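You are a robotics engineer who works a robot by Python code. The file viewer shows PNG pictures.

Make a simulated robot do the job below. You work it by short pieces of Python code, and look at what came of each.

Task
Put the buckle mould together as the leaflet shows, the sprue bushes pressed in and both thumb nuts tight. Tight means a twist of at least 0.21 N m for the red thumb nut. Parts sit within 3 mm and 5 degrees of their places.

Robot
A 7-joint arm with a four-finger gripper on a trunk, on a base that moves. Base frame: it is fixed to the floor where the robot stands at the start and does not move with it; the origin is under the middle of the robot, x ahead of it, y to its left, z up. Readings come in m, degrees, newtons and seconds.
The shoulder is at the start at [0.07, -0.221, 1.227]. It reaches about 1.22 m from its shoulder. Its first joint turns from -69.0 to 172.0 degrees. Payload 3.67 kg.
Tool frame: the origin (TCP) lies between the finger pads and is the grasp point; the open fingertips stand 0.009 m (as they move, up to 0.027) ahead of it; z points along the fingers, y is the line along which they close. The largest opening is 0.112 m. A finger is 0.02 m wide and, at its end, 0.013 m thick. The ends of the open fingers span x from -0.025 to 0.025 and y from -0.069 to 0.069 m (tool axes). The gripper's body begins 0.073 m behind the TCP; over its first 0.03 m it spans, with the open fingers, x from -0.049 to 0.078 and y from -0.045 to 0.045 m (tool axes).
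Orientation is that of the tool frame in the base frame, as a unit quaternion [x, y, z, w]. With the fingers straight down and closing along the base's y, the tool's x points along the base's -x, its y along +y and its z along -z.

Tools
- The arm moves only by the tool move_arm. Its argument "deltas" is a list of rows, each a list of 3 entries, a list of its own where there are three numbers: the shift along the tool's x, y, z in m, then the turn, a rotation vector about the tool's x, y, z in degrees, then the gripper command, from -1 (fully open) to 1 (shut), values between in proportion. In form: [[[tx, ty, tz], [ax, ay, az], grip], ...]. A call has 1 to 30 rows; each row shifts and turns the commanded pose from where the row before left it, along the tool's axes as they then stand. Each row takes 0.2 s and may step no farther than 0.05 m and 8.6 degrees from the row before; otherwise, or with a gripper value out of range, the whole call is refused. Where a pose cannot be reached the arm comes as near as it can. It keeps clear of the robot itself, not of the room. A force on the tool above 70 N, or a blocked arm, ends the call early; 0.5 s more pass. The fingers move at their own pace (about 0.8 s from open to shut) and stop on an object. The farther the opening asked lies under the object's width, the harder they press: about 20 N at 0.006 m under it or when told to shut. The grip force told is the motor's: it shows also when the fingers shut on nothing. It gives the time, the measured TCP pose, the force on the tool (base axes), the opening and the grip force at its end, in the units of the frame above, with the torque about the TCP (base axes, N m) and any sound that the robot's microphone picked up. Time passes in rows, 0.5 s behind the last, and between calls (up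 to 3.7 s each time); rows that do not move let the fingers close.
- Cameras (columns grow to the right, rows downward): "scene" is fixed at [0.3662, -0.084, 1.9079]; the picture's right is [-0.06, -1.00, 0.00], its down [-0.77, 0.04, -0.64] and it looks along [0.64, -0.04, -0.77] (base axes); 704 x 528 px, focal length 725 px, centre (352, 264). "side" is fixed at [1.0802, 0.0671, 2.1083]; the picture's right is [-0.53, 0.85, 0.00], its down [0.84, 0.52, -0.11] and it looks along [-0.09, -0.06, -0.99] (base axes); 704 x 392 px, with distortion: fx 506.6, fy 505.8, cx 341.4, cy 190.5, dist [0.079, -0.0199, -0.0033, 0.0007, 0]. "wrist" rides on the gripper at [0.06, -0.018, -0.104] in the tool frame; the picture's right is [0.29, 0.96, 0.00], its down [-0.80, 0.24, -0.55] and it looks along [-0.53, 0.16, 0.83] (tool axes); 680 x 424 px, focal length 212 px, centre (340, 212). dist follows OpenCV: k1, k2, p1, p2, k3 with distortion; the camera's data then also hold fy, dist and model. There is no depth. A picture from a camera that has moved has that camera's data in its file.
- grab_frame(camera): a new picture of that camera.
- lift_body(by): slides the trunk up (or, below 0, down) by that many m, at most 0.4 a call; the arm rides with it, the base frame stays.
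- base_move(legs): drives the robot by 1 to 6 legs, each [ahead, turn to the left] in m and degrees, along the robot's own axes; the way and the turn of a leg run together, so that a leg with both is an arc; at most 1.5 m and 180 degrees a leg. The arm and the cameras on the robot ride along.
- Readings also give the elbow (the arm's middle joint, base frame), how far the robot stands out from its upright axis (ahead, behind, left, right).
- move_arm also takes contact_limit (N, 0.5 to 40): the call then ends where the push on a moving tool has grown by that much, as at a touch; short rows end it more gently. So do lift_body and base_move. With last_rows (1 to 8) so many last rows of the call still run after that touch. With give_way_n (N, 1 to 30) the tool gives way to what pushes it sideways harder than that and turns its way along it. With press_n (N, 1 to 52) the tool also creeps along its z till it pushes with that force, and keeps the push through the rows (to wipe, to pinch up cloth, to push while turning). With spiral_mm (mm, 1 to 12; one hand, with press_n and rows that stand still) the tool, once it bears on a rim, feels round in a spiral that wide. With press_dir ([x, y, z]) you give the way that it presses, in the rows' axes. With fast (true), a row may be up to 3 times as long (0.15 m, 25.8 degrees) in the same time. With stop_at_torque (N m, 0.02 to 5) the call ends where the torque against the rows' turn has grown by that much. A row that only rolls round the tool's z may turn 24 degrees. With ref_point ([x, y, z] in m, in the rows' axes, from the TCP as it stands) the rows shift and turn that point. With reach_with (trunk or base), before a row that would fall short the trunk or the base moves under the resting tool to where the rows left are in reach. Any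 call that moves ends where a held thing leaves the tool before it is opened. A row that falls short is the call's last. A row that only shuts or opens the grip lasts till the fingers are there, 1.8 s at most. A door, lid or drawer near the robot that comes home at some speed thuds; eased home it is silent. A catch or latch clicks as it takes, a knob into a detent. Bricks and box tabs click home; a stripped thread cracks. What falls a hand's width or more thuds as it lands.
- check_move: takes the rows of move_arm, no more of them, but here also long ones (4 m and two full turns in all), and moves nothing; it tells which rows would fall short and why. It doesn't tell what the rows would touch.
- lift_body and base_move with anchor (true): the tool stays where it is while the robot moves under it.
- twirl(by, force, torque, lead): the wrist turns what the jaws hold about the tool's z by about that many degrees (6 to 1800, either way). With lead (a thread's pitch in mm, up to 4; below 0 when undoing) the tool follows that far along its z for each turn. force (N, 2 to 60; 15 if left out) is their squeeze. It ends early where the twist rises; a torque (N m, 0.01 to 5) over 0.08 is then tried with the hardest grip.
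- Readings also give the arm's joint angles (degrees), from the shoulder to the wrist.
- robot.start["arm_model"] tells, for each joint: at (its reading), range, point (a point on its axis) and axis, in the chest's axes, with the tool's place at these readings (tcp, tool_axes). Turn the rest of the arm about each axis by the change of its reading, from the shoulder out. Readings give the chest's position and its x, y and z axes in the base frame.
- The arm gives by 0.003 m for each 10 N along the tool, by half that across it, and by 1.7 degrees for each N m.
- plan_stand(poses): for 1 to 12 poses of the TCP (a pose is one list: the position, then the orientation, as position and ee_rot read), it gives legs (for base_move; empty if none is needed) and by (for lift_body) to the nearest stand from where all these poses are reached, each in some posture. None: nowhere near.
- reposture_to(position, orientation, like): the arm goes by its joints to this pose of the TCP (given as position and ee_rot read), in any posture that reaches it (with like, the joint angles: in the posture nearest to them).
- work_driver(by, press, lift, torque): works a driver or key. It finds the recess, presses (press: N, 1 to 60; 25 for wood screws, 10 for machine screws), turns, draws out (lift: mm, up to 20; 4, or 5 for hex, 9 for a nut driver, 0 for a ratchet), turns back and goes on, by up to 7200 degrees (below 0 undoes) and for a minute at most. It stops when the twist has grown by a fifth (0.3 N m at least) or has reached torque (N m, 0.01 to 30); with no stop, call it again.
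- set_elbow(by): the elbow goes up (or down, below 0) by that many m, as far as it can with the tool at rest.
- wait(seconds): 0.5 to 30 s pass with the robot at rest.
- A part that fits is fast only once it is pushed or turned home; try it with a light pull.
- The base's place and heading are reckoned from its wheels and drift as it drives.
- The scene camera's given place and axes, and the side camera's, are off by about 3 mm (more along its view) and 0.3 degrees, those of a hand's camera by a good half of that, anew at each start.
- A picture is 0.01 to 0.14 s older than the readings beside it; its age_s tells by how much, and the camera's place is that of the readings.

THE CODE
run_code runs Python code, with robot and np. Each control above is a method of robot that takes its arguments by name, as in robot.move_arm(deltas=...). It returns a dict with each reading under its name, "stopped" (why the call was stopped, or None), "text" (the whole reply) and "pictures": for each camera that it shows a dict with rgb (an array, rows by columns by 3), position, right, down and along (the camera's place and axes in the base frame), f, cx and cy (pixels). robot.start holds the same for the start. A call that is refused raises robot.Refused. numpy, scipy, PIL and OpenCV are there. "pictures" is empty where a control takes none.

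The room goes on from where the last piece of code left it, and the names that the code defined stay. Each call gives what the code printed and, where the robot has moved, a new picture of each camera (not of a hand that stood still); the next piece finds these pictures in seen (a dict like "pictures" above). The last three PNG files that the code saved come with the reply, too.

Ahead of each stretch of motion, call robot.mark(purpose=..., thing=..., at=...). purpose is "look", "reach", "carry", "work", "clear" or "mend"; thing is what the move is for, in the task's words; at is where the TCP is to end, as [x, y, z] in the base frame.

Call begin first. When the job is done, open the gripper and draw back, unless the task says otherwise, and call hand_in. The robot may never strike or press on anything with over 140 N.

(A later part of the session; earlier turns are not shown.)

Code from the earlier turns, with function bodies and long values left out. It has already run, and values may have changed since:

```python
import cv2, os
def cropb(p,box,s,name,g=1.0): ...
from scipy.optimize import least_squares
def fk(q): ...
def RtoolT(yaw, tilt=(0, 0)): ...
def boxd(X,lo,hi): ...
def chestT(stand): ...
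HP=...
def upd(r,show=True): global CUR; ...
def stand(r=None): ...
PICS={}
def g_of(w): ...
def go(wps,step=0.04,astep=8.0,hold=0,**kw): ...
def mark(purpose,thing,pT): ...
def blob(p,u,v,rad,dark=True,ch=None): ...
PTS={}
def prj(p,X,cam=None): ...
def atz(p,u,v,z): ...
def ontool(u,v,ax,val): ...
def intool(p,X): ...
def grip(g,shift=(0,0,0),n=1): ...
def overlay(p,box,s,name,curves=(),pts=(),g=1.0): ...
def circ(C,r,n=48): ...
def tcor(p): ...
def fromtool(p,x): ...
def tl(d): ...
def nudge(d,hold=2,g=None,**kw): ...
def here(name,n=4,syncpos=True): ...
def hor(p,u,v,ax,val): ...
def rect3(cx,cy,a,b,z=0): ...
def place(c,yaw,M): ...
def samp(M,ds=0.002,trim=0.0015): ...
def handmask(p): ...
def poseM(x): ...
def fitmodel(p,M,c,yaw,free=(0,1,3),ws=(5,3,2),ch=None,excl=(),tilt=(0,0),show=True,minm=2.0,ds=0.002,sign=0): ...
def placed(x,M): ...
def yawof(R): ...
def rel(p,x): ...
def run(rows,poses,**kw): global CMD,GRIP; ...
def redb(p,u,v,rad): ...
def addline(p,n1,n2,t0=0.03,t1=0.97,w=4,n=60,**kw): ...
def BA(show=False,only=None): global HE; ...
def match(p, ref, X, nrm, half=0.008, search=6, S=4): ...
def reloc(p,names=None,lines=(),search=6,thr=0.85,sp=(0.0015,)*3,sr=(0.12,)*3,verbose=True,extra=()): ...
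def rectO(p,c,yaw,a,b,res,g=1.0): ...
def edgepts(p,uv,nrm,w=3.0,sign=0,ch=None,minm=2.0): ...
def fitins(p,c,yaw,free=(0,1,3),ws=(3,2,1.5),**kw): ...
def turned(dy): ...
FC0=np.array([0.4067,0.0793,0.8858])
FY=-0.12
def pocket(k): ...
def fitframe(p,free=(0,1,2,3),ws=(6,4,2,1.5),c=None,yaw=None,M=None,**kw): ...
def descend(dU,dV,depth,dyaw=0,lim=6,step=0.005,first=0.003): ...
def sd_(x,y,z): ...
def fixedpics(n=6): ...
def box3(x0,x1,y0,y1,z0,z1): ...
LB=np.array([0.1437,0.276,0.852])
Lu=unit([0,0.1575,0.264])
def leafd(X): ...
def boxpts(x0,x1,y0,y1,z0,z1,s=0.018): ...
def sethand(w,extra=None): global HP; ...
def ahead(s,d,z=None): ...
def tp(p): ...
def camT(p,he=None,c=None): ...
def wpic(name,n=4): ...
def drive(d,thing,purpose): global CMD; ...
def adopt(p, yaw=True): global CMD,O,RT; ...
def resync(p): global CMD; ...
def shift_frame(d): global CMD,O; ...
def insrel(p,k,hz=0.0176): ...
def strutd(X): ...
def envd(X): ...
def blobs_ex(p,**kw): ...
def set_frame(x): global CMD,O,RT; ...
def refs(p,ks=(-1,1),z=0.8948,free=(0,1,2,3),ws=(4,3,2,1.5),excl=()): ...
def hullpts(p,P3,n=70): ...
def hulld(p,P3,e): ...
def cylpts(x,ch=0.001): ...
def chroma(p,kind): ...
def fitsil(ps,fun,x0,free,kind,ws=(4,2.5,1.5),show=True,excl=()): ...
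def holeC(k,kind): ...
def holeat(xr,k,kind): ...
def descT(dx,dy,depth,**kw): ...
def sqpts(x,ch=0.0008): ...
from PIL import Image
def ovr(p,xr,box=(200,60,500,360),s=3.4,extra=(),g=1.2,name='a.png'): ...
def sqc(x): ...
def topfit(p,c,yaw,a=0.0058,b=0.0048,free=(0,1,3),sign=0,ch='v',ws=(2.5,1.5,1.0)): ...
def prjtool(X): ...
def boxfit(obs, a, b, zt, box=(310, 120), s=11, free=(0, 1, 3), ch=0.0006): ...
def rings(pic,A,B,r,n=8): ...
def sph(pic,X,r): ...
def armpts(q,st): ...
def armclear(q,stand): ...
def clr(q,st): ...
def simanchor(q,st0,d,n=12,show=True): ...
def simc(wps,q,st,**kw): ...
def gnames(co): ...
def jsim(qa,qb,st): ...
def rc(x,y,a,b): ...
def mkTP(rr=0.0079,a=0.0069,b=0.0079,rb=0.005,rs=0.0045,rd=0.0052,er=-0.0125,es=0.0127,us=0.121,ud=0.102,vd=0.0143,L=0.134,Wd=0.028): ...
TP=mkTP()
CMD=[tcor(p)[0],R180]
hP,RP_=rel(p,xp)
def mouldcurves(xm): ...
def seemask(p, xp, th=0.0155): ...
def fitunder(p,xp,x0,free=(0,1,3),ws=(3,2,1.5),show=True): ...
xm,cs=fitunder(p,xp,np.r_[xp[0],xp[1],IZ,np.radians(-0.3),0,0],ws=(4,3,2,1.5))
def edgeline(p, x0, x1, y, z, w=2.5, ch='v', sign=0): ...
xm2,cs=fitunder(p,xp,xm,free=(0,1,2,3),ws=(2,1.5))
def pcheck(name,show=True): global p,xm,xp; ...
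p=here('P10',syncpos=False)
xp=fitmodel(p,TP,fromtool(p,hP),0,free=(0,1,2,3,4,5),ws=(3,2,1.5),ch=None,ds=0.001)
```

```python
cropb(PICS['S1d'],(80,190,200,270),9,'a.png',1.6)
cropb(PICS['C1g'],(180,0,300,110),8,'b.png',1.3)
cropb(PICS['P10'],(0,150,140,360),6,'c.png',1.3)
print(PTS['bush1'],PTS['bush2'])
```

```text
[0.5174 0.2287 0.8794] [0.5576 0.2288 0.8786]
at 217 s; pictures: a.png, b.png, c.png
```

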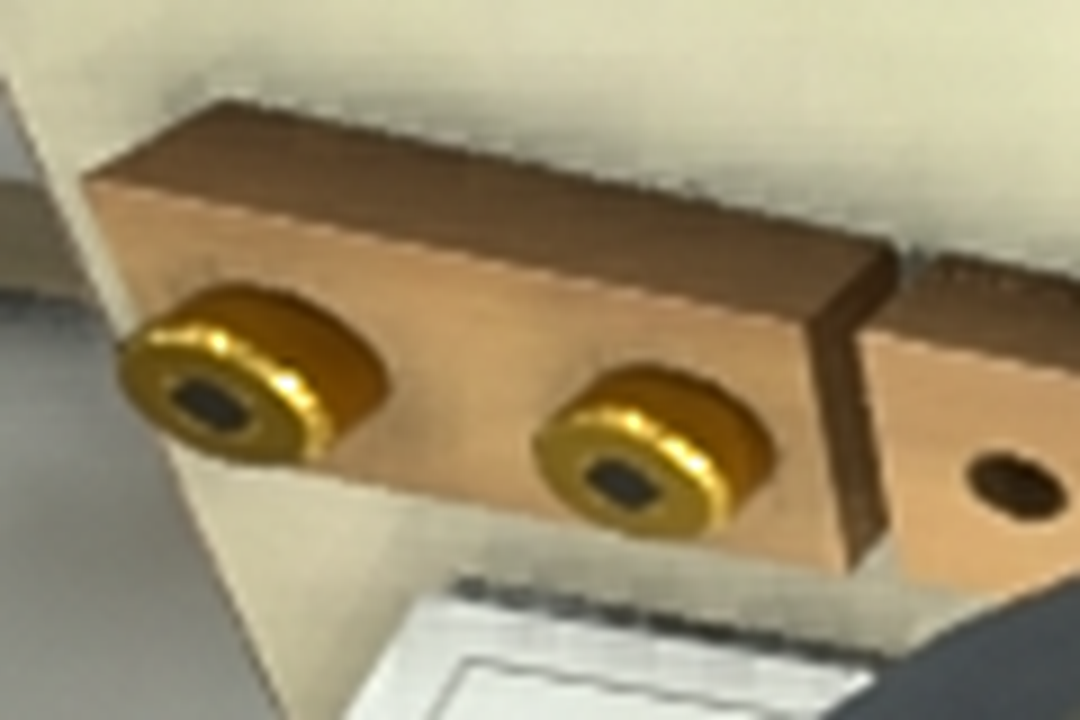

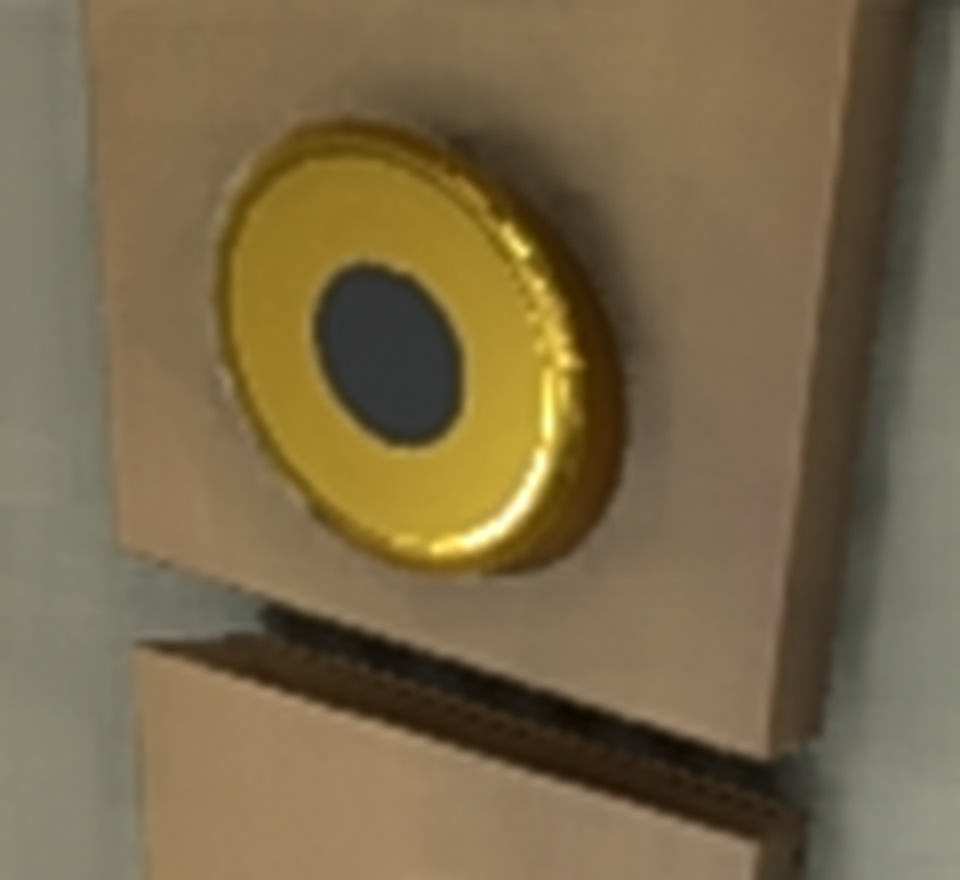

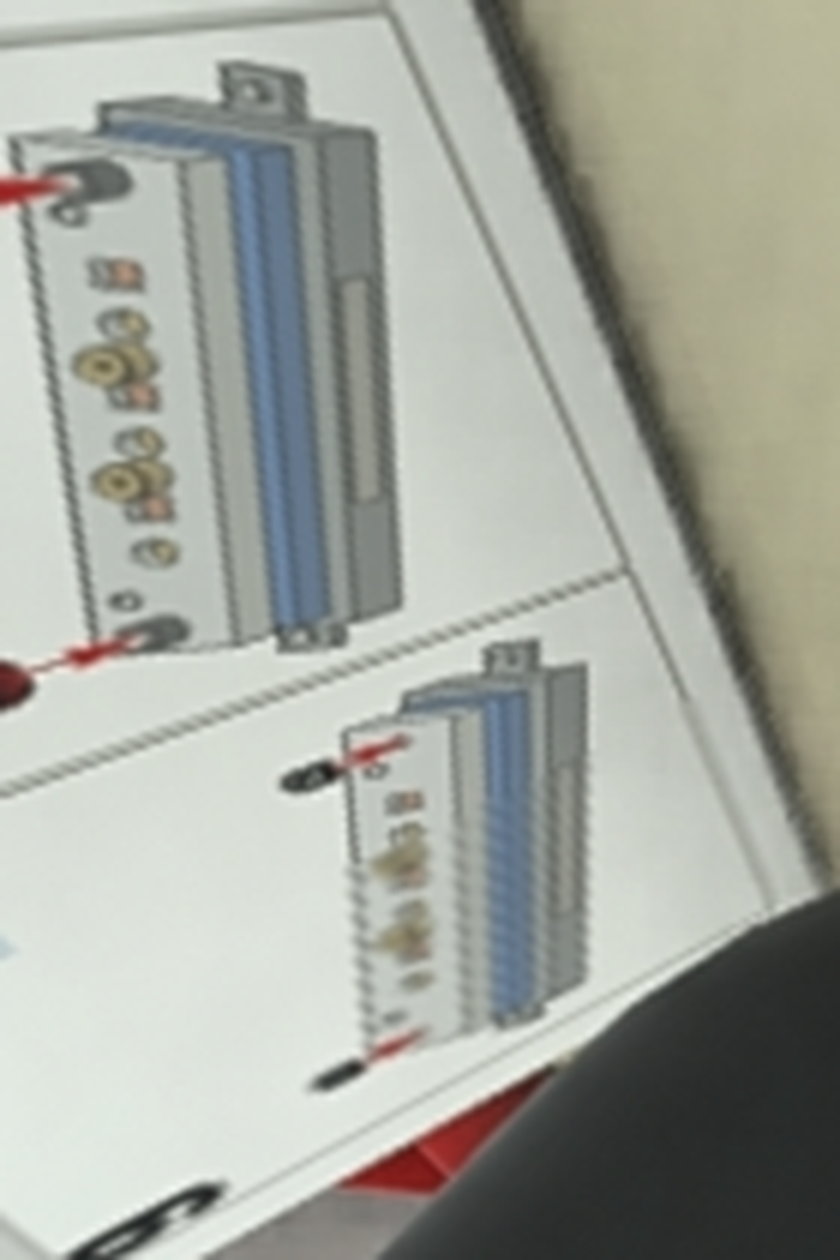

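```python
def rectL(p,u0,u1,b0,b1,res,g=1.0):
    us=np.arange(u0,u1,res); bs=np.arange(b1,b0,-res); X=(LB+us[None,:,None]*np.array([1,0,0])+bs[:,None,None]*Lu).reshape(-1,3); uv=prj(p,X).reshape(len(bs),len(us),2).astype(np.float32)
    return np.clip(cv2.remap(p['rgbf'].astype(np.float32),uv[...,0],uv[...,1],cv2.INTER_CUBIC)*g,0,255).astype(np.uint8)
def bestL(u,b):
    X=LB+[u,0,0]+b*Lu; out=[]
    for n_,pp in PICS.items():
        if 'rd' not in pp: continue
        cam=camT(pp)
        if (X-cam[0])@cam[1][2]<0.03: continue
        uv=prj(pp,[X,X+[0.01,0,0],X+0.01*Lu]); 
        if not(10<uv[0,0]<670 and 10<uv[0,1]<414) or handmask(pp)[int(uv[0,1]),int(uv[0,0])]: continue
        out.append((round(float(np.linalg.svd(uv[1:]-uv[0])[1][1]),1),n_))
    return sorted(out)[::-1][:4]
print(bestL(0.26,0.05),bestL(0.37,0.13),bestL(0.37,0.05))
Image.fromarray(rectL(PICS[bestL(0.26,0.05)[0][1]],0.2,0.32,0.0,0.1,0.0001,1.3)).save('a.png')
Image.fromarray(rectL(PICS[bestL(0.37,0.13)[0][1]],0.3,0.42,0.08,0.19,0.0001,1.3)).save('b.png')
```

```text
[(25.5, 'I1g'), (17.5, 'I1h'), (15.3, 'P8'), (15.1, 'Bp')] [(4.8, 'F0'), (4.6, 'P6'), (4.5, 'P0')] [(13.2, 'tmp'), (12.9, 'D2g'), (12.9, 'D1g'), (12.9, 'D1c')]
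at 217 s; pictures: a.png, b.png
```

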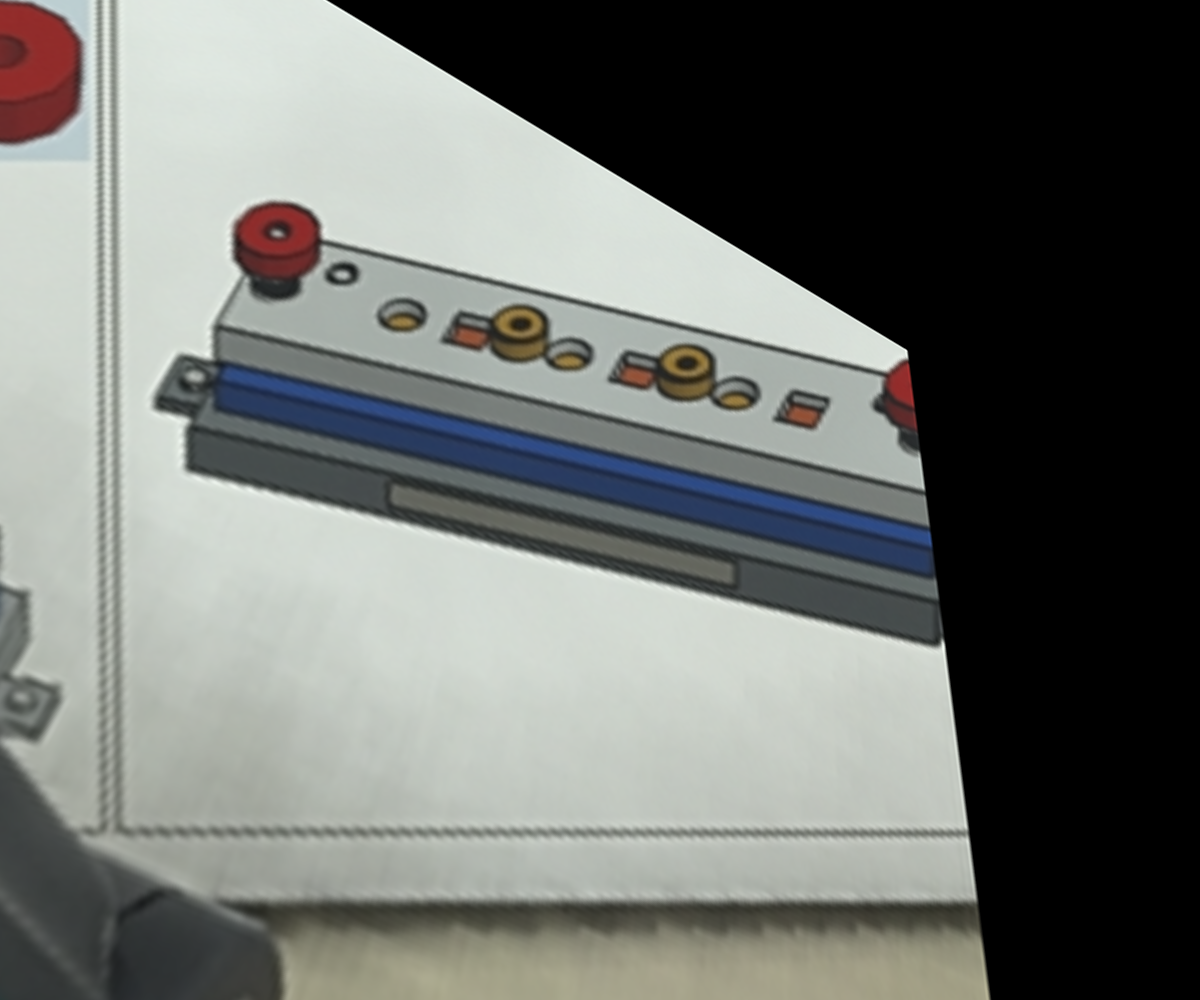

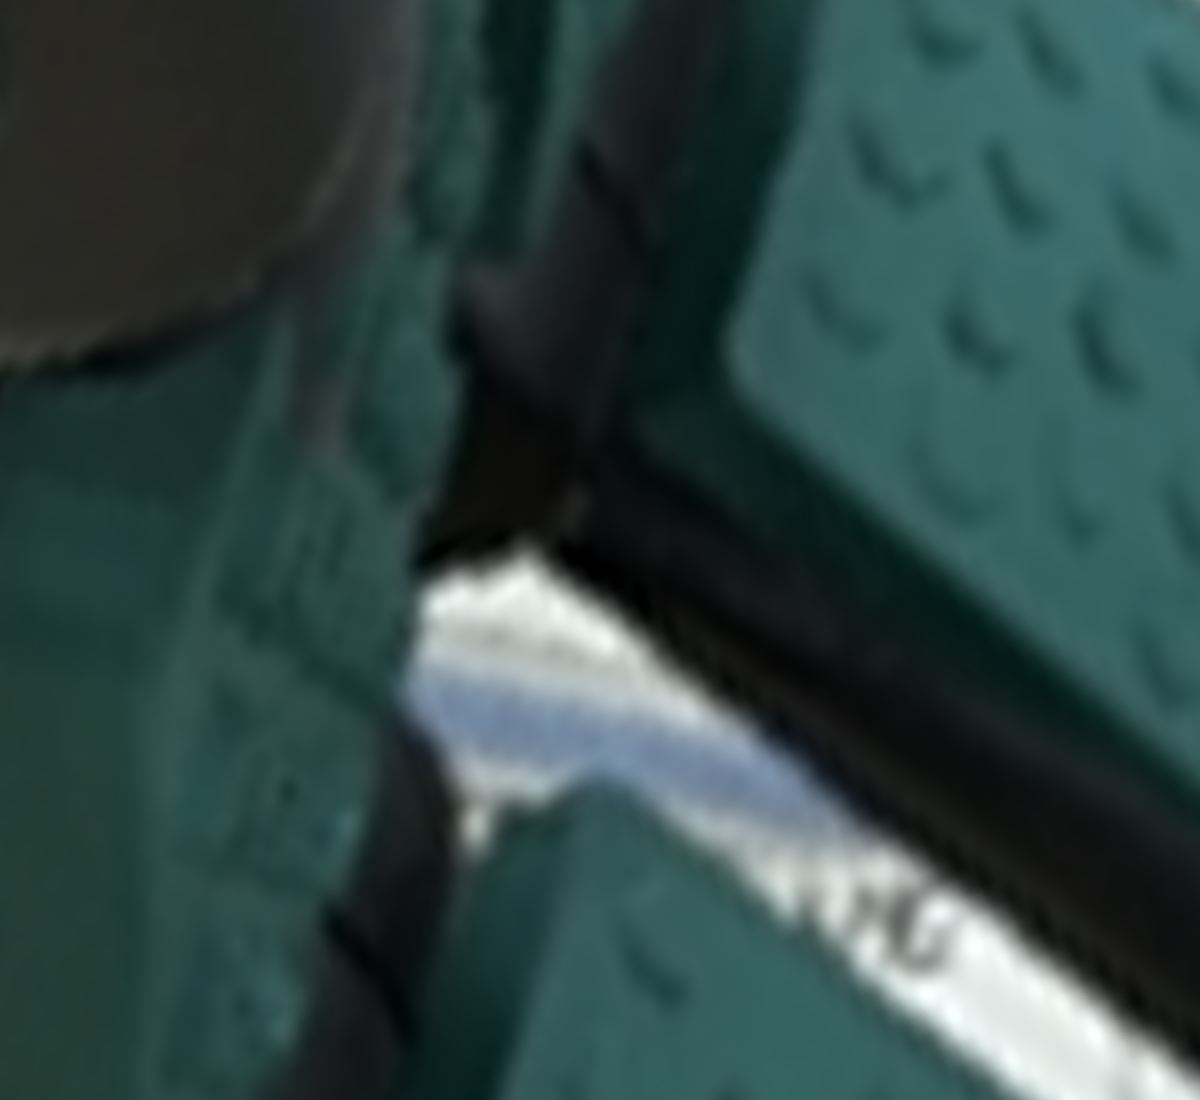

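```python
sethand(0.030); sF=stand(); qc=np.array(CUR['joint angles'])
b1=np.array([0.5174,0.2287,0.879]); b2=np.array([0.5576,0.2288,0.879])
def postclear(q,st):
    c,Rch=chestT(st); p,R,_,_=fk(q); X=(HP@R.T+p)@Rch.T+c; A,rad,_=armpts(q,st)
    f=lambda X:np.minimum(boxd(X,[0.616,0.155,0],[0.66,0.2,2.2]),boxd(X,[0.616,0.155,1.14],[1.6,0.7,1.25]))
    return int(f(X).min()*1e3),int((f(A)-rad).min()*1e3)
for yw in (270,255,240):
    Rg=RtoolT(yw); print(yw)
    qa=simc([(CMD[0]+[0,0,0.035],),(CMD[0]+[0.01,0.03,0.06],RtoolT(345)),(b1+[-0.01,-0.02,0.085],Rg),(b1+[0,0,0.056],),(b1+[0,0,0.016],)],qc,sF); print(postclear(qa,sF))
    qb=simc([(b1+[0,0,0.06],),(np.array([0.40,0.10,0.97]),),(np.array([0.376,0.079,0.94]),)],qa,sF)
    qd=simc([(np.array([0.39,0.1,0.98]),),(b2+[-0.03,0,0.075],),(b2+[0,0,0.056],),(b2+[0,0,0.016],)],qb,sF); print(postclear(qd,sF))
```

```text
270
path n=16 {'rw': 362, 'rack': 53, 'leaf': 100, 'shelf': 193} hand 24 leaf lim 22 sw -22 [127.   3. -29. 106.  44. -31. -17.]
(52, 56)
path n=8 {'rw': 362, 'rack': 53, 'leaf': 110, 'shelf': 193} hand 34 leaf lim 8 sw -24 [135. -15. -19. 117.  50. -31.  -7.]
path n=9 {'rw': 362, 'rack': 13, 'leaf': 100, 'shelf': 179} hand 12 rack lim 8 sw -20 [128.   7. -30. 108.  43. -30. -21.]
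(12, 16)
255
path n=17 {'rw': 362, 'rack': 53, 'leaf': 100, 'shelf': 202} hand 19 leaf lim 19 sw -25 [125.   1. -31. 106.  49. -34.  -6.]
(56, 56)
path n=8 {'rw': 362, 'rack': 53, 'leaf': 110, 'shelf': 202} hand 28 leaf lim 5 sw -27 [134. -18. -21. 117.  55. -34.   5.]
path n=9 {'rw': 362, 'rack': 13, 'leaf': 100, 'shelf': 188} hand 5 rack lim 5 sw -24 [127.   4. -33. 108.  48. -32. -10.]
(18, 17)
240
path n=19 {'rw': 362, 'rack': 53, 'leaf': 100, 'shelf': 213} hand 15 leaf lim 17 sw -29 [124.  -2. -34. 106.  54. -36.   6.]
(54, 56)
path n=8 {'rw': 362, 'rack': 53, 'leaf': 110, 'shelf': 213} hand 24 leaf lim 3 sw -31 [133. -20. -24. 117.  60. -37.  16.]
path n=9 {'rw': 362, 'rack': 13, 'leaf': 100, 'shelf': 198} hand 2 rack lim 3 sw -27 [125.   2. -35. 108.  53. -34.   2.]
(19, 17)
at 217 s; pictures: none, as the robot has not moved
```

```python
shift_frame([-0.004,0.0003])
mark('clear','top plate',CMD[0]+[0,0,0.035])
r=grip(g_of(0.066),(0,0,-0.003),n=0)
Rg=RtoolT(265); qc=np.array(CUR['joint angles'])
wps=[(CMD[0]+[0,0,0.035],),(CMD[0]+[0.01,0.03,0.06],RtoolT(345),g_of(0.03)),(b1+[-0.01,-0.02,0.085],Rg),(b1+[0,0,0.056],)]
simc(wps,qc,stand())
mark('reach','sprue bush 1',b1+[0,0,0.016])
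r=go(wps)
p=here('U1h',syncpos=False)
xs=fitmodel(p,TP,np.array([FC0[0],FC0[1],0.910]),FY,free=(0,1,2,3),ws=(4,3,2,1.5),ch=None,ds=0.001)
cropb(p,(250,80,450,220),6,'a.png',1.3)
```

```text
t 218.1 stop None pos [ 0.953  -0.1232  0.9215] F [0.0, 0.3, 0.2] T [0.0, 0.0, 0.0] w 0.0658 0.0 q [137.5, 3.0, -8.5, 119.0, 12.2, -18.3, -67.2] sw -4
   T [0.4063 0.0809 0.9215] err mm [-0.5  0.5 -1. ] deg [-0.1   0.33  0.26] FT [-0.2 -0.3  0.2] TT [0. 0. 0.] chestz 1.2272 []
path n=15 {'rw': 362, 'rack': 53, 'leaf': 120, 'shelf': 196} hand 43 leaf lim 21 sw -24 [129.   0. -32. 107.  44. -35. -12.]
t 221.5 stop None pos [ 0.9386 -0.3093  0.9335] F [0.1, 0.2, 0.3] T [0.01, 0.0, 0.01] w 0.0302 0.0 q [129.3, 0.7, -31.4, 106.8, 43.7, -35.1, -11.7] sw -24
   T [0.519  0.2297 0.9335] err mm [ 1.6  1.  -1.5] deg [-0.1  -0.05 -0.13] FT [-0.2 -0.1  0.3] TT [-0.01  0.01  0.01] chestz 1.2277 []
   pic pose [0.5193 0.2279 0.9333] minus cmd [ 1.9 -0.8 -1.7]
numpy/_core/_methods.py:222: RuntimeWarning: Degrees of freedom <= 0 for slice
  ret = _var(a, axis=axis, dtype=dtype, out=out, ddof=ddof,
numpy/_core/_methods.py:180: RuntimeWarning: invalid value encountered in divide
  arrmean = um.true_divide(arrmean, div, out=arrmean,
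numpy/_core/_methods.py:214: RuntimeWarning: invalid value encountered in scalar divide
  ret = ret.dtype.type(ret / rcount)
fit [0.4067 0.0793 0.91  ] yaw -0.12 tilt [0. 0.] inl 0/0 rms nan sd [0. 0. 0. 0.]
at 221 s; pictures: scene, wrist, side, a.png
```

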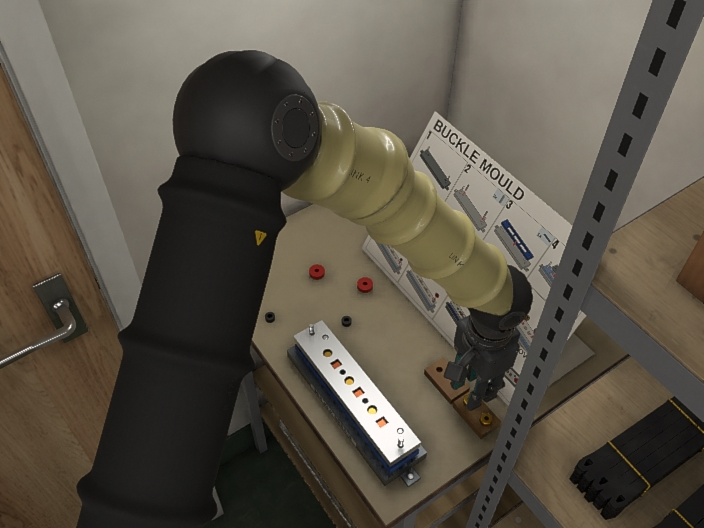

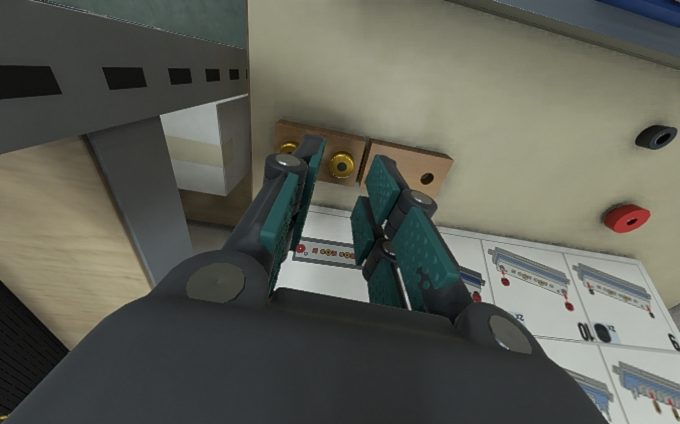

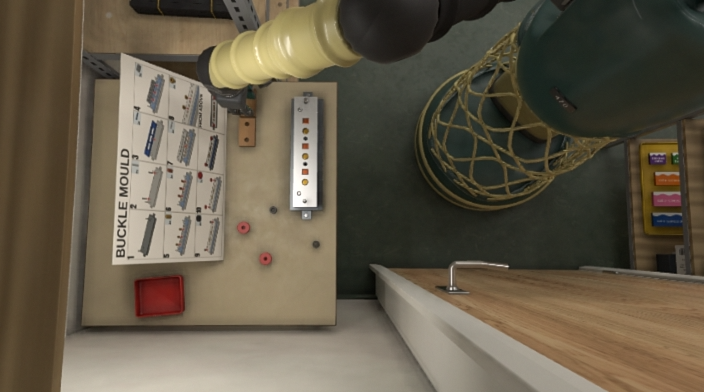

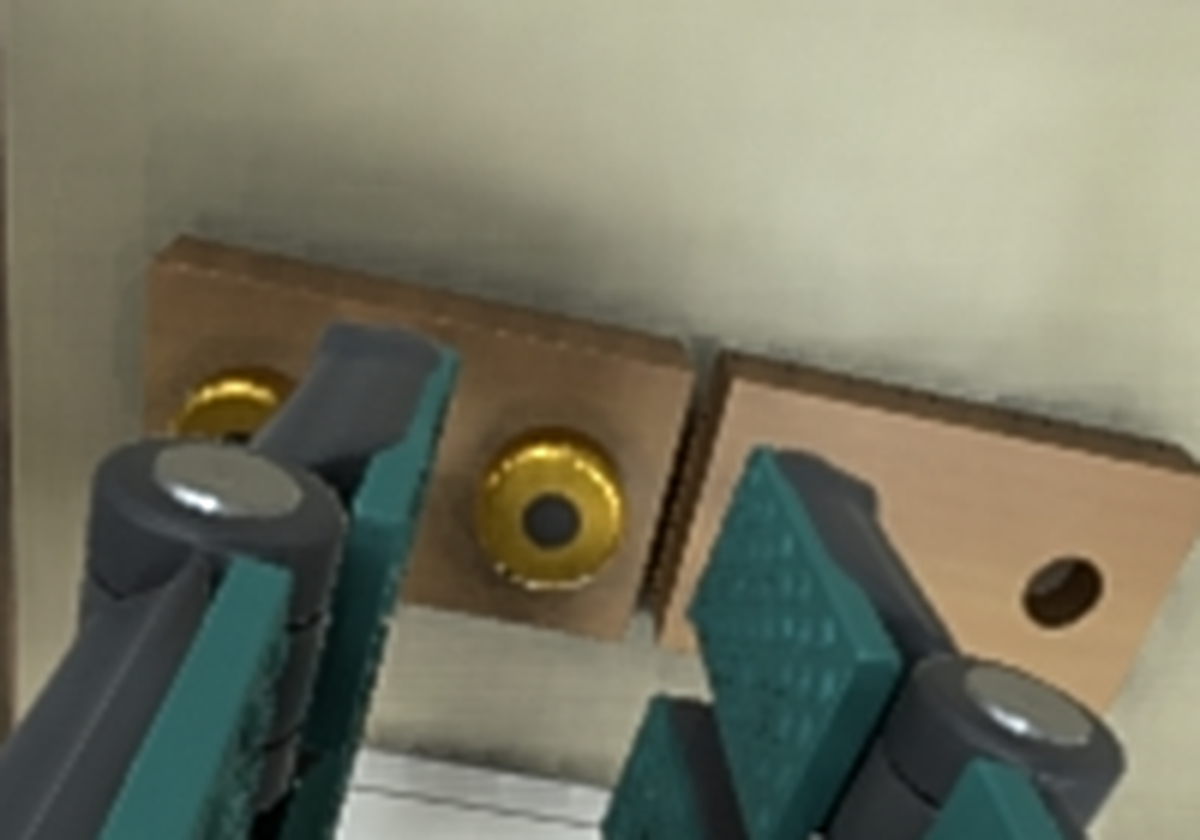

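```python
bb=blob(p,341.3,166.3,6,ch=[1,1,0]); print(bb)
a=ontool(341.3,166.3,2,tcor(p)[0][2]-0.879); print(a.round(4),fromtool(p,a).round(4))
def vline(u,v,z0=0.3,z1=1.05): return np.array([[u,v,z] for z in np.linspace(z0,z1,30)])
overlay(p,(0,0,470,260),3,'a.png',[vline(0.616,0.155),vline(0.616,0.2),circ(fromtool(p,a),0.01),circ(fromtool(p,a)-[0,0,0.011],0.01)],g=1.2)
```

```text
({'position': array([ 0.8945, -0.2636,  1.0372]), 'right': array([0.7143, 0.6998, 0.0008]), 'down': array([ 0.583 , -0.5957,  0.5525]), 'along': array([ 0.3871, -0.3942, -0.8335]), 'f': 212.4, 'cx': 340.0, 'cy': 212.0, 'age_s': 0.045, 'rgb': array([[[ 58,  60,  58],
        [ 60,  62,  60],
        [ 60,  62,  59],
        ...,
        [ 84,  86,  82],
        [ 87,  89,  83],
        [ 90,  92,  85]],

       [[ 60,  62,  58],
        [ 59,  61,  58],
        [ 58,  61,  58],
        ...,
        [ 32,  36,  38],
        [ 51,  54,  55],
        [ 86,  89,  87]],

       [[ 61,  63,  59],
        [ 60,  62,  58],
        [ 60,  62,  58],
        ...,
        [  9,  15,  26],
        [ 16,  22,  31],
        [ 34,  39,  46]],

       ...,

       [[ 39,  41,  36],
        [ 35,  38,  34],
        [ 46,  49,  47],
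        ...,
        [174, 177, 166],
        [162, 164, 151],
        [156, 158, 143]],

       [[ 46,  49,  46],
        [ 50,  53,  51],
        [ 70,  75,  75],
        ...,
        [186, 192, 184],
        [187, 192, 183],
        [188, 193, 182]],

       [[ 42,  44,  42],
        [ 72,  76,  76],
        [ 74,  79,  80],
        ...,
        [185, 191, 184],
        [185, 191, 184],
        [186, 192, 184]]], shape=(424, 680, 3), dtype=uint8), 'rgbf': array([[[ 58.5 ,  59.75,  57.5 ],
        [ 60.  ,  62.25,  59.5 ],
        [ 59.5 ,  62.  ,  59.  ],
        ...,
        [ 84.25,  86.25,  82.  ],
        [ 87.  ,  89.  ,  83.25],
        [ 89.75,  91.5 ,  85.  ]],

       [[ 59.75,  61.5 ,  58.25],
        [ 59.  ,  61.25,  57.75],
        [ 58.5 ,  60.75,  57.75],
        ...,
        [ 31.5 ,  35.5 ,  38.5 ],
        [ 50.75,  54.25,  54.75],
        [ 86.25,  89.25,  87.25]],

       [[ 61.  ,  63.25,  59.25],
        [ 60.  ,  62.25,  58.25],
        [ 59.5 ,  61.75,  58.5 ],
        ...,
        [  8.75,  15.25,  25.75],
        [ 16.5 ,  22.  ,  31.25],
        [ 34.5 ,  39.25,  46.  ]],

       ...,

       [[ 38.75,  40.75,  36.  ],
        [ 35.  ,  37.5 ,  34.  ],
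        [ 46.  ,  48.75,  46.75],
        ...,
        [173.5 , 176.75, 166.5 ],
        [162.25, 164.  , 151.  ],
        [156.5 , 157.5 , 143.25]],

       [[ 46.5 ,  49.  ,  45.5 ],
        [ 49.5 ,  52.75,  51.  ],
        [ 70.25,  74.75,  75.  ],
        ...,
        [186.25, 192.  , 183.75],
        [187.25, 192.  , 183.  ],
        [187.75, 192.75, 182.5 ]],

       [[ 41.75,  44.25,  42.25],
        [ 72.25,  76.5 ,  75.75],
        [ 74.  ,  78.75,  79.5 ],
        ...,
        [185.  , 191.25, 183.75],
        [185.25, 191.25, 183.75],
        [185.5 , 191.75, 184.25]]], shape=(424, 680, 3)), 'rd': {'stopped': None, 'text': "time_s: 221.5\nposition: [0.9386, -0.3093, 0.9335]\nee_rot: [0.518, 0.855, 0.0, -0.001]\nforce: [0.1, 0.2, 0.3]\nft_torque: [0.01, 0.0, 0.01]\ngripper_width: 0.0302\nfinger_force: 0.0\njoint angles: [129.3, 0.7, -31.4, 106.8, 43.7, -35.1, -11.7]\nelbow: [0.8337, -0.0292, 1.5337]\njoints allow a turn about the tool's z of: [200.0, -250.0]\ntrunk travel left (down, up): [-0.676, 0.164]\nrobot x, y, heading: [0.4204, 0.333, -14.6]\nstands out: [0.729, 0.28, 0.3, 0.561]\nchest position: [0.4178, 0.3311, 1.2277]\nchest axes: [[0.9688, -0.2477, 0.0], [0.2477, 0.9688, 0.0002], [-0.0001, -0.0002, 1.0]]", 'time_s': 221.5, 'position': [0.9386, -0.3093, 0.9335], 'ee_rot': [0.518, 0.855, 0.0, -0.001], 'force': [0.1, 0.2, 0.3], 'ft_torque': [0.01, 0.0, 0.01], 'gripper_width': 0.0302, 'finger_force': 0.0, 'joint angles': [129.3, 0.7, -31.4, 106.8, 43.7, -35.1, -11.7], 'elbow': [0.8337, -0.0292, 1.5337], "joints allow a turn about the tool's z of": [200.0, -250.0], 'trunk travel left (down, up)': [-0.676, 0.164], 'robot x, y, heading': [0.4204, 0.333, -14.6], 'stands out': [0.729, 0.28, 0.3, 0.561], 'chest position': [0.4178, 0.3311, 1.2277], 'chest axes':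 [[0.9688, -0.2477, 0.0], [0.2477, 0.9688, 0.0002], [-0.0001, -0.0002, 1.0]]}, 'stand': (np.float64(0.6111667094865643), np.float64(-0.5905673043605428), np.float64(132.94836210175512), np.float64(1.2277000000000002)), 'tpT': (array([0.5193, 0.2279, 0.9333]), array([[-0.086 , -0.9963,  0.0003],
       [-0.9963,  0.086 , -0.0032],
       [ 0.0031, -0.0005, -1.    ]]))}, np.float64(341.13238715203454), np.float64(166.58590242969333))
[-0.0008  0.0021  0.0543] [0.5173 0.2288 0.879 ]
at 221 s; pictures: a.png
```

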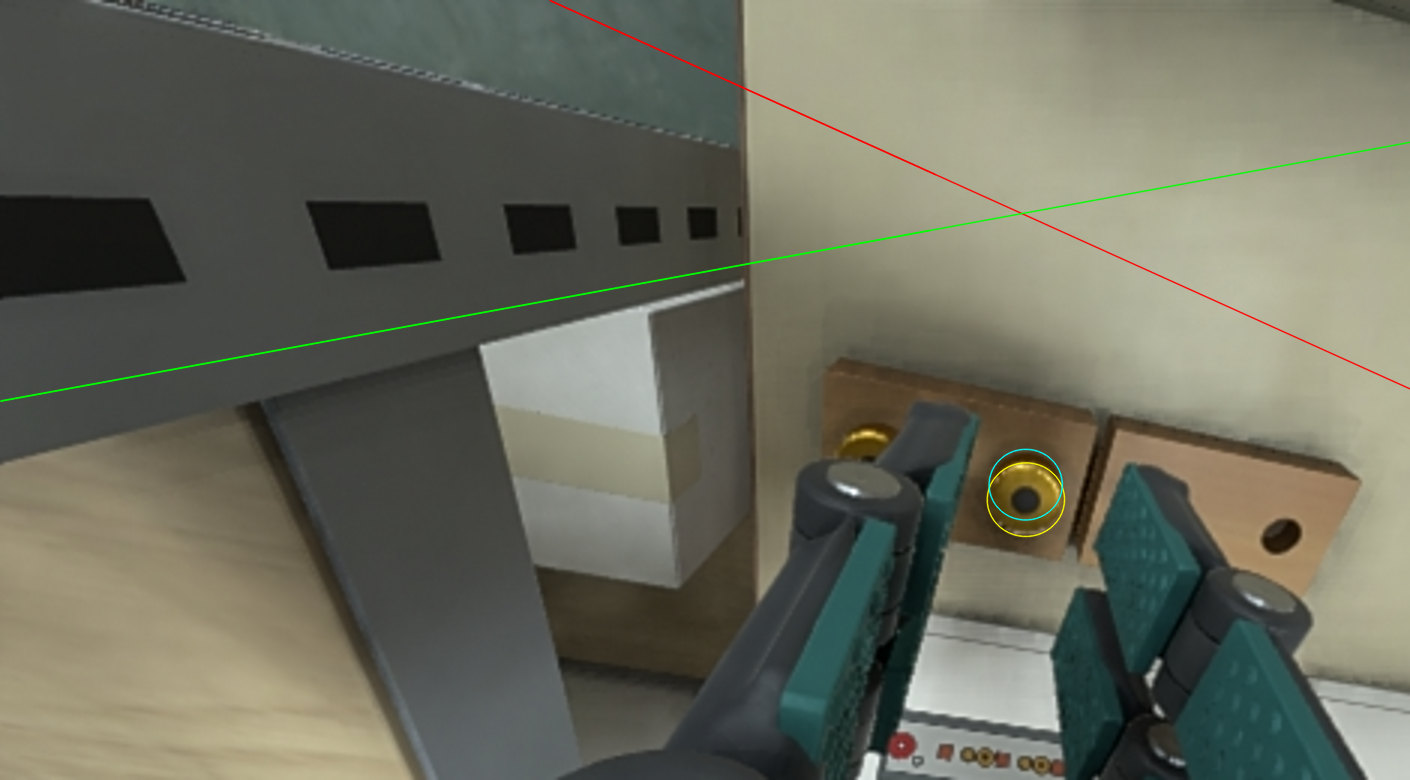

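```python
d=np.array([-0.0008,0.0018,0.0368]); mark('reach','sprue bush 1',tl(d))
r=go([(tl([d[0],d[1],0.012]),),(tl(d),)],step=0.025)
p=here('U1g',syncpos=False)
def bushtop(p,z0):
    u,v=prjtool([0,0,z0])[0]; _,u,v=blob(p,u,v,9,ch=[1,1,0]); a=ontool(u,v,2,z0)
    X=fromtool(p,a); x=fitmodel(p,[circ([0,0,0],0.0038)],X,0,free=(0,1),ws=(2,1.5),ch=[1,1,0],ds=0.0005,show=False); return intool(p,x[:3])
a=bushtop(p,0.0175); print(a.round(4))
X=fromtool(p,a); overlay(p,(300,150,390,240),10,'a.png',[circ(X,0.01),circ(X-[0,0,0.011],0.01),circ(X,0.0038)],g=1.4)
```

```text
t 222.3 stop None pos [ 0.9415 -0.3074  0.898 ] F [-1.2, -1.2, -0.4] T [-0.01, 0.05, 0.01] w 0.0302 0.0 q [126.6, 2.0, -29.9, 105.9, 45.2, -32.6, -12.7] sw -23
   T [0.5155 0.2297 0.898 ] err mm [-0.1  0.  -0.2] deg [-0.1  -0.05 -0.13] FT [ 1.7  0.4 -0.4] TT [-0.02 -0.05  0.01] chestz 1.2264 []
   pic pose [0.5182 0.2284 0.8973] minus cmd [ 2.5 -1.3 -0.9]
[-0.0001 -0.0002  0.0175]
at 222 s; pictures: scene, wrist, side, a.png
```

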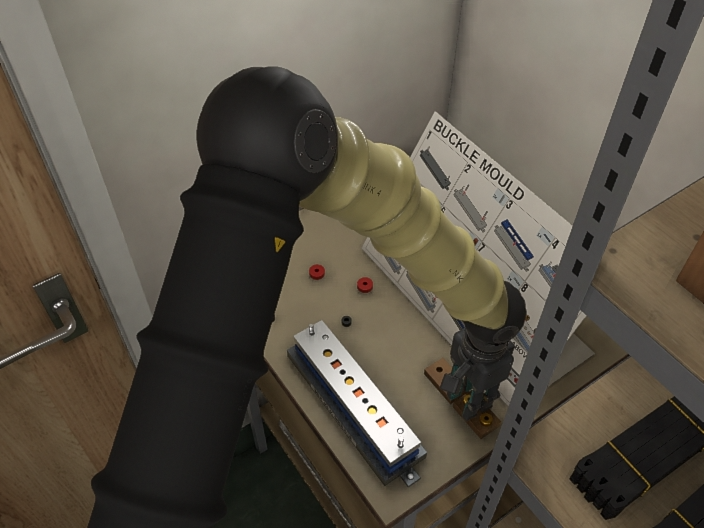

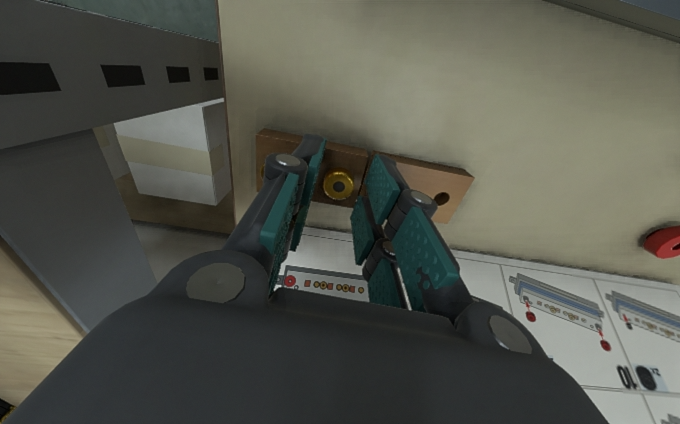

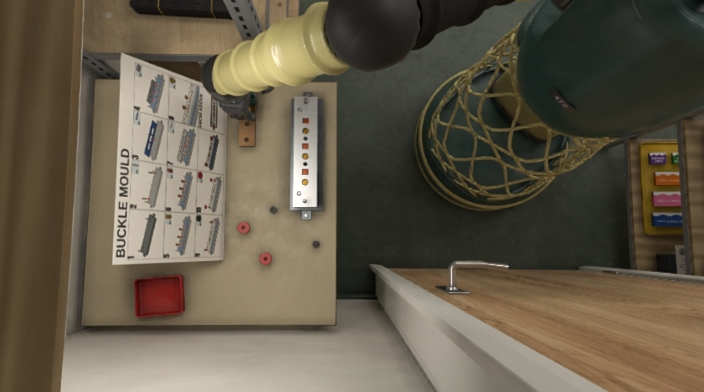

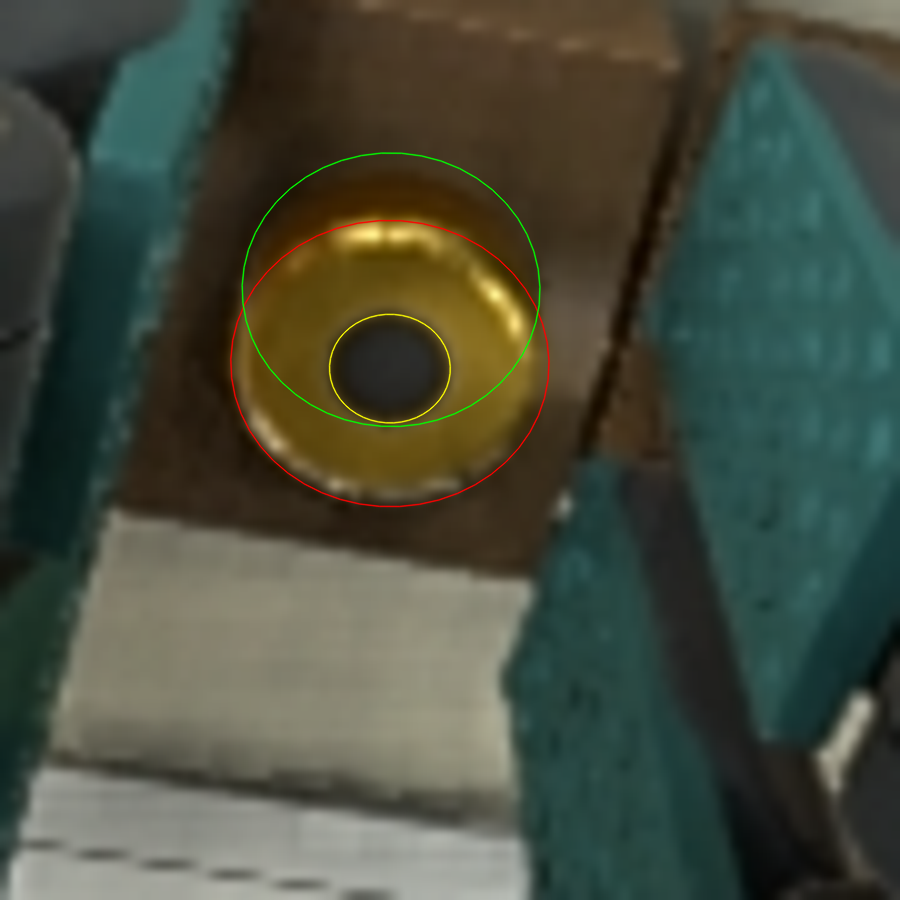

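```python
def bushpts(x): return cylpts([x[0],x[1],x[2],x[3],x[4]],ch=0.0008)
for nm,x0_ in (('S1d',b1),('S1d',b2),('S3p',b1),('C1g',b1),('S1p',b1)):
    pp=PICS[nm]; u,v=prj(pp,x0_)[0]; _,u,v=blob(pp,u,v,7 if nm!='C1g' else 16,ch=[1,1,0]); X=atz(pp,u,v,0.879)
    print(nm,end=' '); xx=fitsil([pp],bushpts,[X[0],X[1],0.879,0.870,0.0098],(3,4),'gold',ws=(2.5,1.5)); print('   h %.1f r %.2f'%((xx[2]-xx[3])*1e3,xx[4]*1e3))
pp=PICS['S1d']; u,v=prj(pp,b1)[0]; _,u,v=blob(pp,u,v,7,ch=[1,1,0]); X=atz(pp,u,v,0.879)
overlay(pp,(130,220,180,260),20,'a.png',[circ(X,0.0097),circ(X-[0,0,0.011],0.0097),circ(X-[0,0,0.009],0.0097)],g=1.5)
```

```text
S1d sil [0.5158 0.2275 0.879  0.8692 0.0091] n 70 inl 68 sd [0.15 0.1 ]
   h 9.8 r 9.12
S1d sil [0.5557 0.2274 0.879  0.8691 0.009 ] n 70 inl 63 sd [0.16 0.13]
   h 9.9 r 8.98
S3p sil [0.5138 0.239  0.879  0.8685 0.0086] n 18 inl 11 sd [0.71 0.49]
   h 10.5 r 8.59
C1g sil [0.5176 0.2288 0.879  0.8684 0.0095] n 70 inl 50 sd [0.27 0.05]
   h 10.6 r 9.51
S1p sil [0.5158 0.2276 0.879  0.8693 0.0092] n 70 inl 69 sd [0.17 0.11]
   h 9.7 r 9.20
at 222 s; pictures: a.png
```

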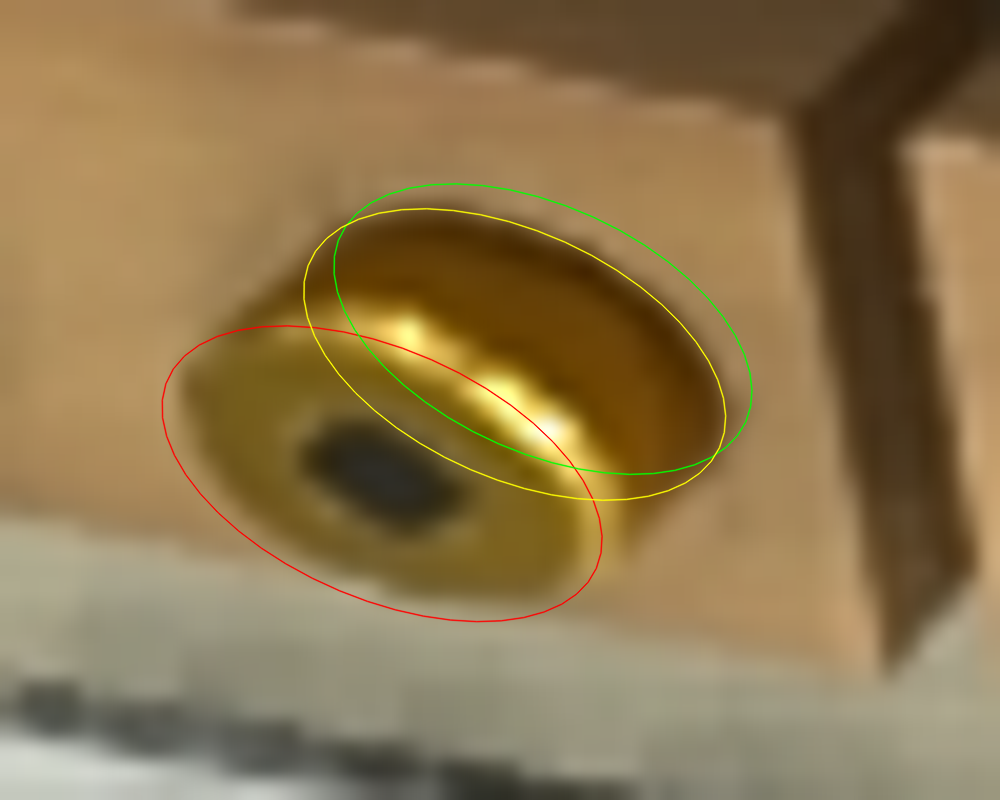

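```python
r=grip(1.0,(0,-0.0002,-0.0005),n=1)
p=here('U1c',syncpos=False); cropb(p,(300,150,390,240),10,'a.png',1.4)
print(r['gripper_width'])
```

```text
t 223.0 stop None pos [ 0.9416 -0.3076  0.8976] F [0.8, 0.8, 0.5] T [-0.02, 0.02, -0.02] w 0.0151 19.6 q [126.6, 2.1, -29.9, 105.9, 45.2, -32.6, -12.7] sw -23
   T [0.5156 0.2299 0.8976] err mm [-0.3  0.3 -1.1] deg [-0.1  -0.05 -0.13] FT [-1.1 -0.2  0.5] TT [ 0.01 -0.03 -0.02] chestz 1.2263 []
   pic pose [0.5182 0.2287 0.8969] minus cmd [ 2.3 -1.  -1.8]
0.0151
at 223 s; pictures: scene, wrist, side, a.png
```

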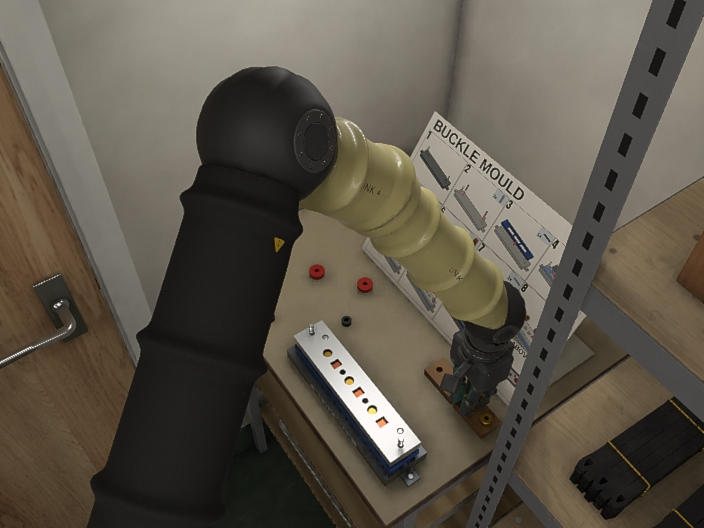

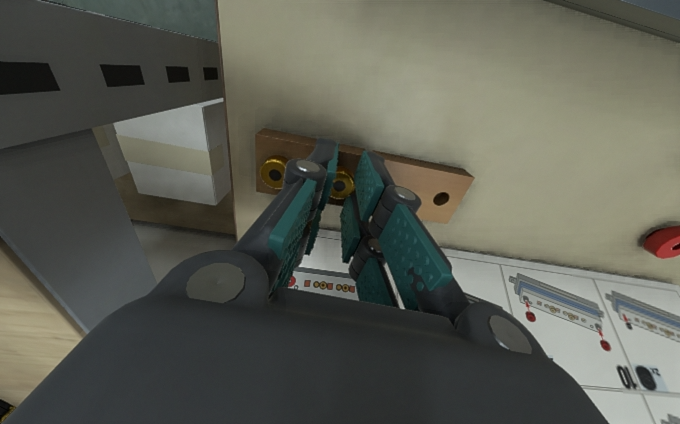

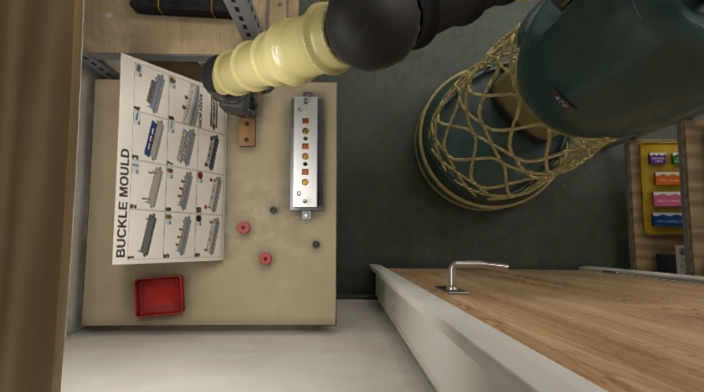

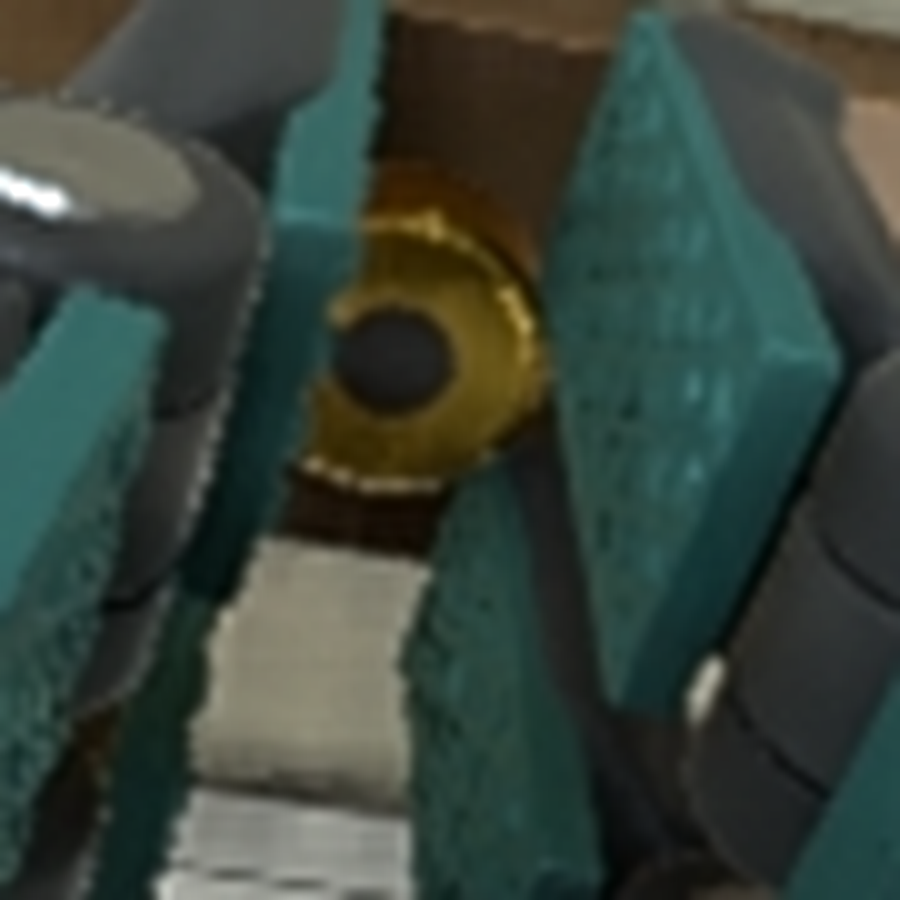

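```python
PZ=0.910
def plateXY(u,v=0): a=np.radians(FY); return np.array([FC0[0]+u*np.cos(a)-v*np.sin(a),FC0[1]+u*np.sin(a)+v*np.cos(a),PZ])
t1=plateXY(-0.031)+[-0.001,0,0.052]
mark('carry','sprue bush 1',t1)
wps=[(CMD[0]+[0,0,0.03],),(CMD[0]+[-0.02,-0.025,0.062],),(t1+[0.025,0.028,0.014],),(t1,)]
simc(wps,np.array(CUR['joint angles']),stand())
r=go(wps,step=0.035)
p=here('U1p',syncpos=False)
xs=fitmodel(p,TP,np.array([FC0[0],FC0[1],PZ]),FY,free=(0,1,2,3),ws=(6,4,3,2,1.5),ch=None,ds=0.001)
def pl(xs,u,v=0): R,t=poseM(xs); return R@[u,v,0]+t
h=intool(p,pl(xs,-0.031)); print('hole',h.round(4),'bush',bushtop(p,0.018).round(4)); rel(p,xs)
overlay(p,(130,50,530,290),3.4,'a.png',placed(xs,TP),g=1.0); cropb(p,(300,140,390,230),10,'b.png',1.3)
S2,D2=fixedpics(); cropb(S2,(290,300,450,460),6,'c.png',1.2)
```

```text
path n=8 {'rw': 360, 'rack': 54, 'leaf': 110, 'shelf': 197} hand 32 leaf lim 6 sw -26 [136. -17. -20. 117.  51. -35.  -1.]
t 225.3 stop None pos [ 0.9795 -0.1056  0.9597] F [-0.2, -0.8, 0.3] T [0.01, 0.04, 0.02] w 0.0151 19.9 q [137.5, -13.3, -17.3, 116.7, 44.2, -31.4, 3.9] sw -21
   T [0.3745 0.0804 0.9597] err mm [-0.2  1.  -2.3] deg [ 0.05 -0.1  -0.13] FT [0.6 0.6 0.3] TT [-0.03 -0.03  0.02] chestz 1.2263 []
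   pic pose [0.3742 0.0788 0.9597] minus cmd [-0.5 -0.5 -2.3]
fit [0.4071 0.08   0.9095] yaw 0.23 tilt [0. 0.] inl 975/1137 rms 0.21 sd [0.03 0.02 0.04 0.19]
hole [-0.0014 -0.0017  0.0501] bush [ 0.0002 -0.      0.018 ]
   in tool [-0.0042 -0.0326  0.0502] x-axis [-0.0898 -0.996   0.0006] z-axis [ 0.0034 -0.0009 -1.    ] tool yaw 265.07 tool z [ 0.0006 -0.0035 -1.    ]
at 225 s; pictures: scene, wrist, side, a.png, b.png, c.png
```

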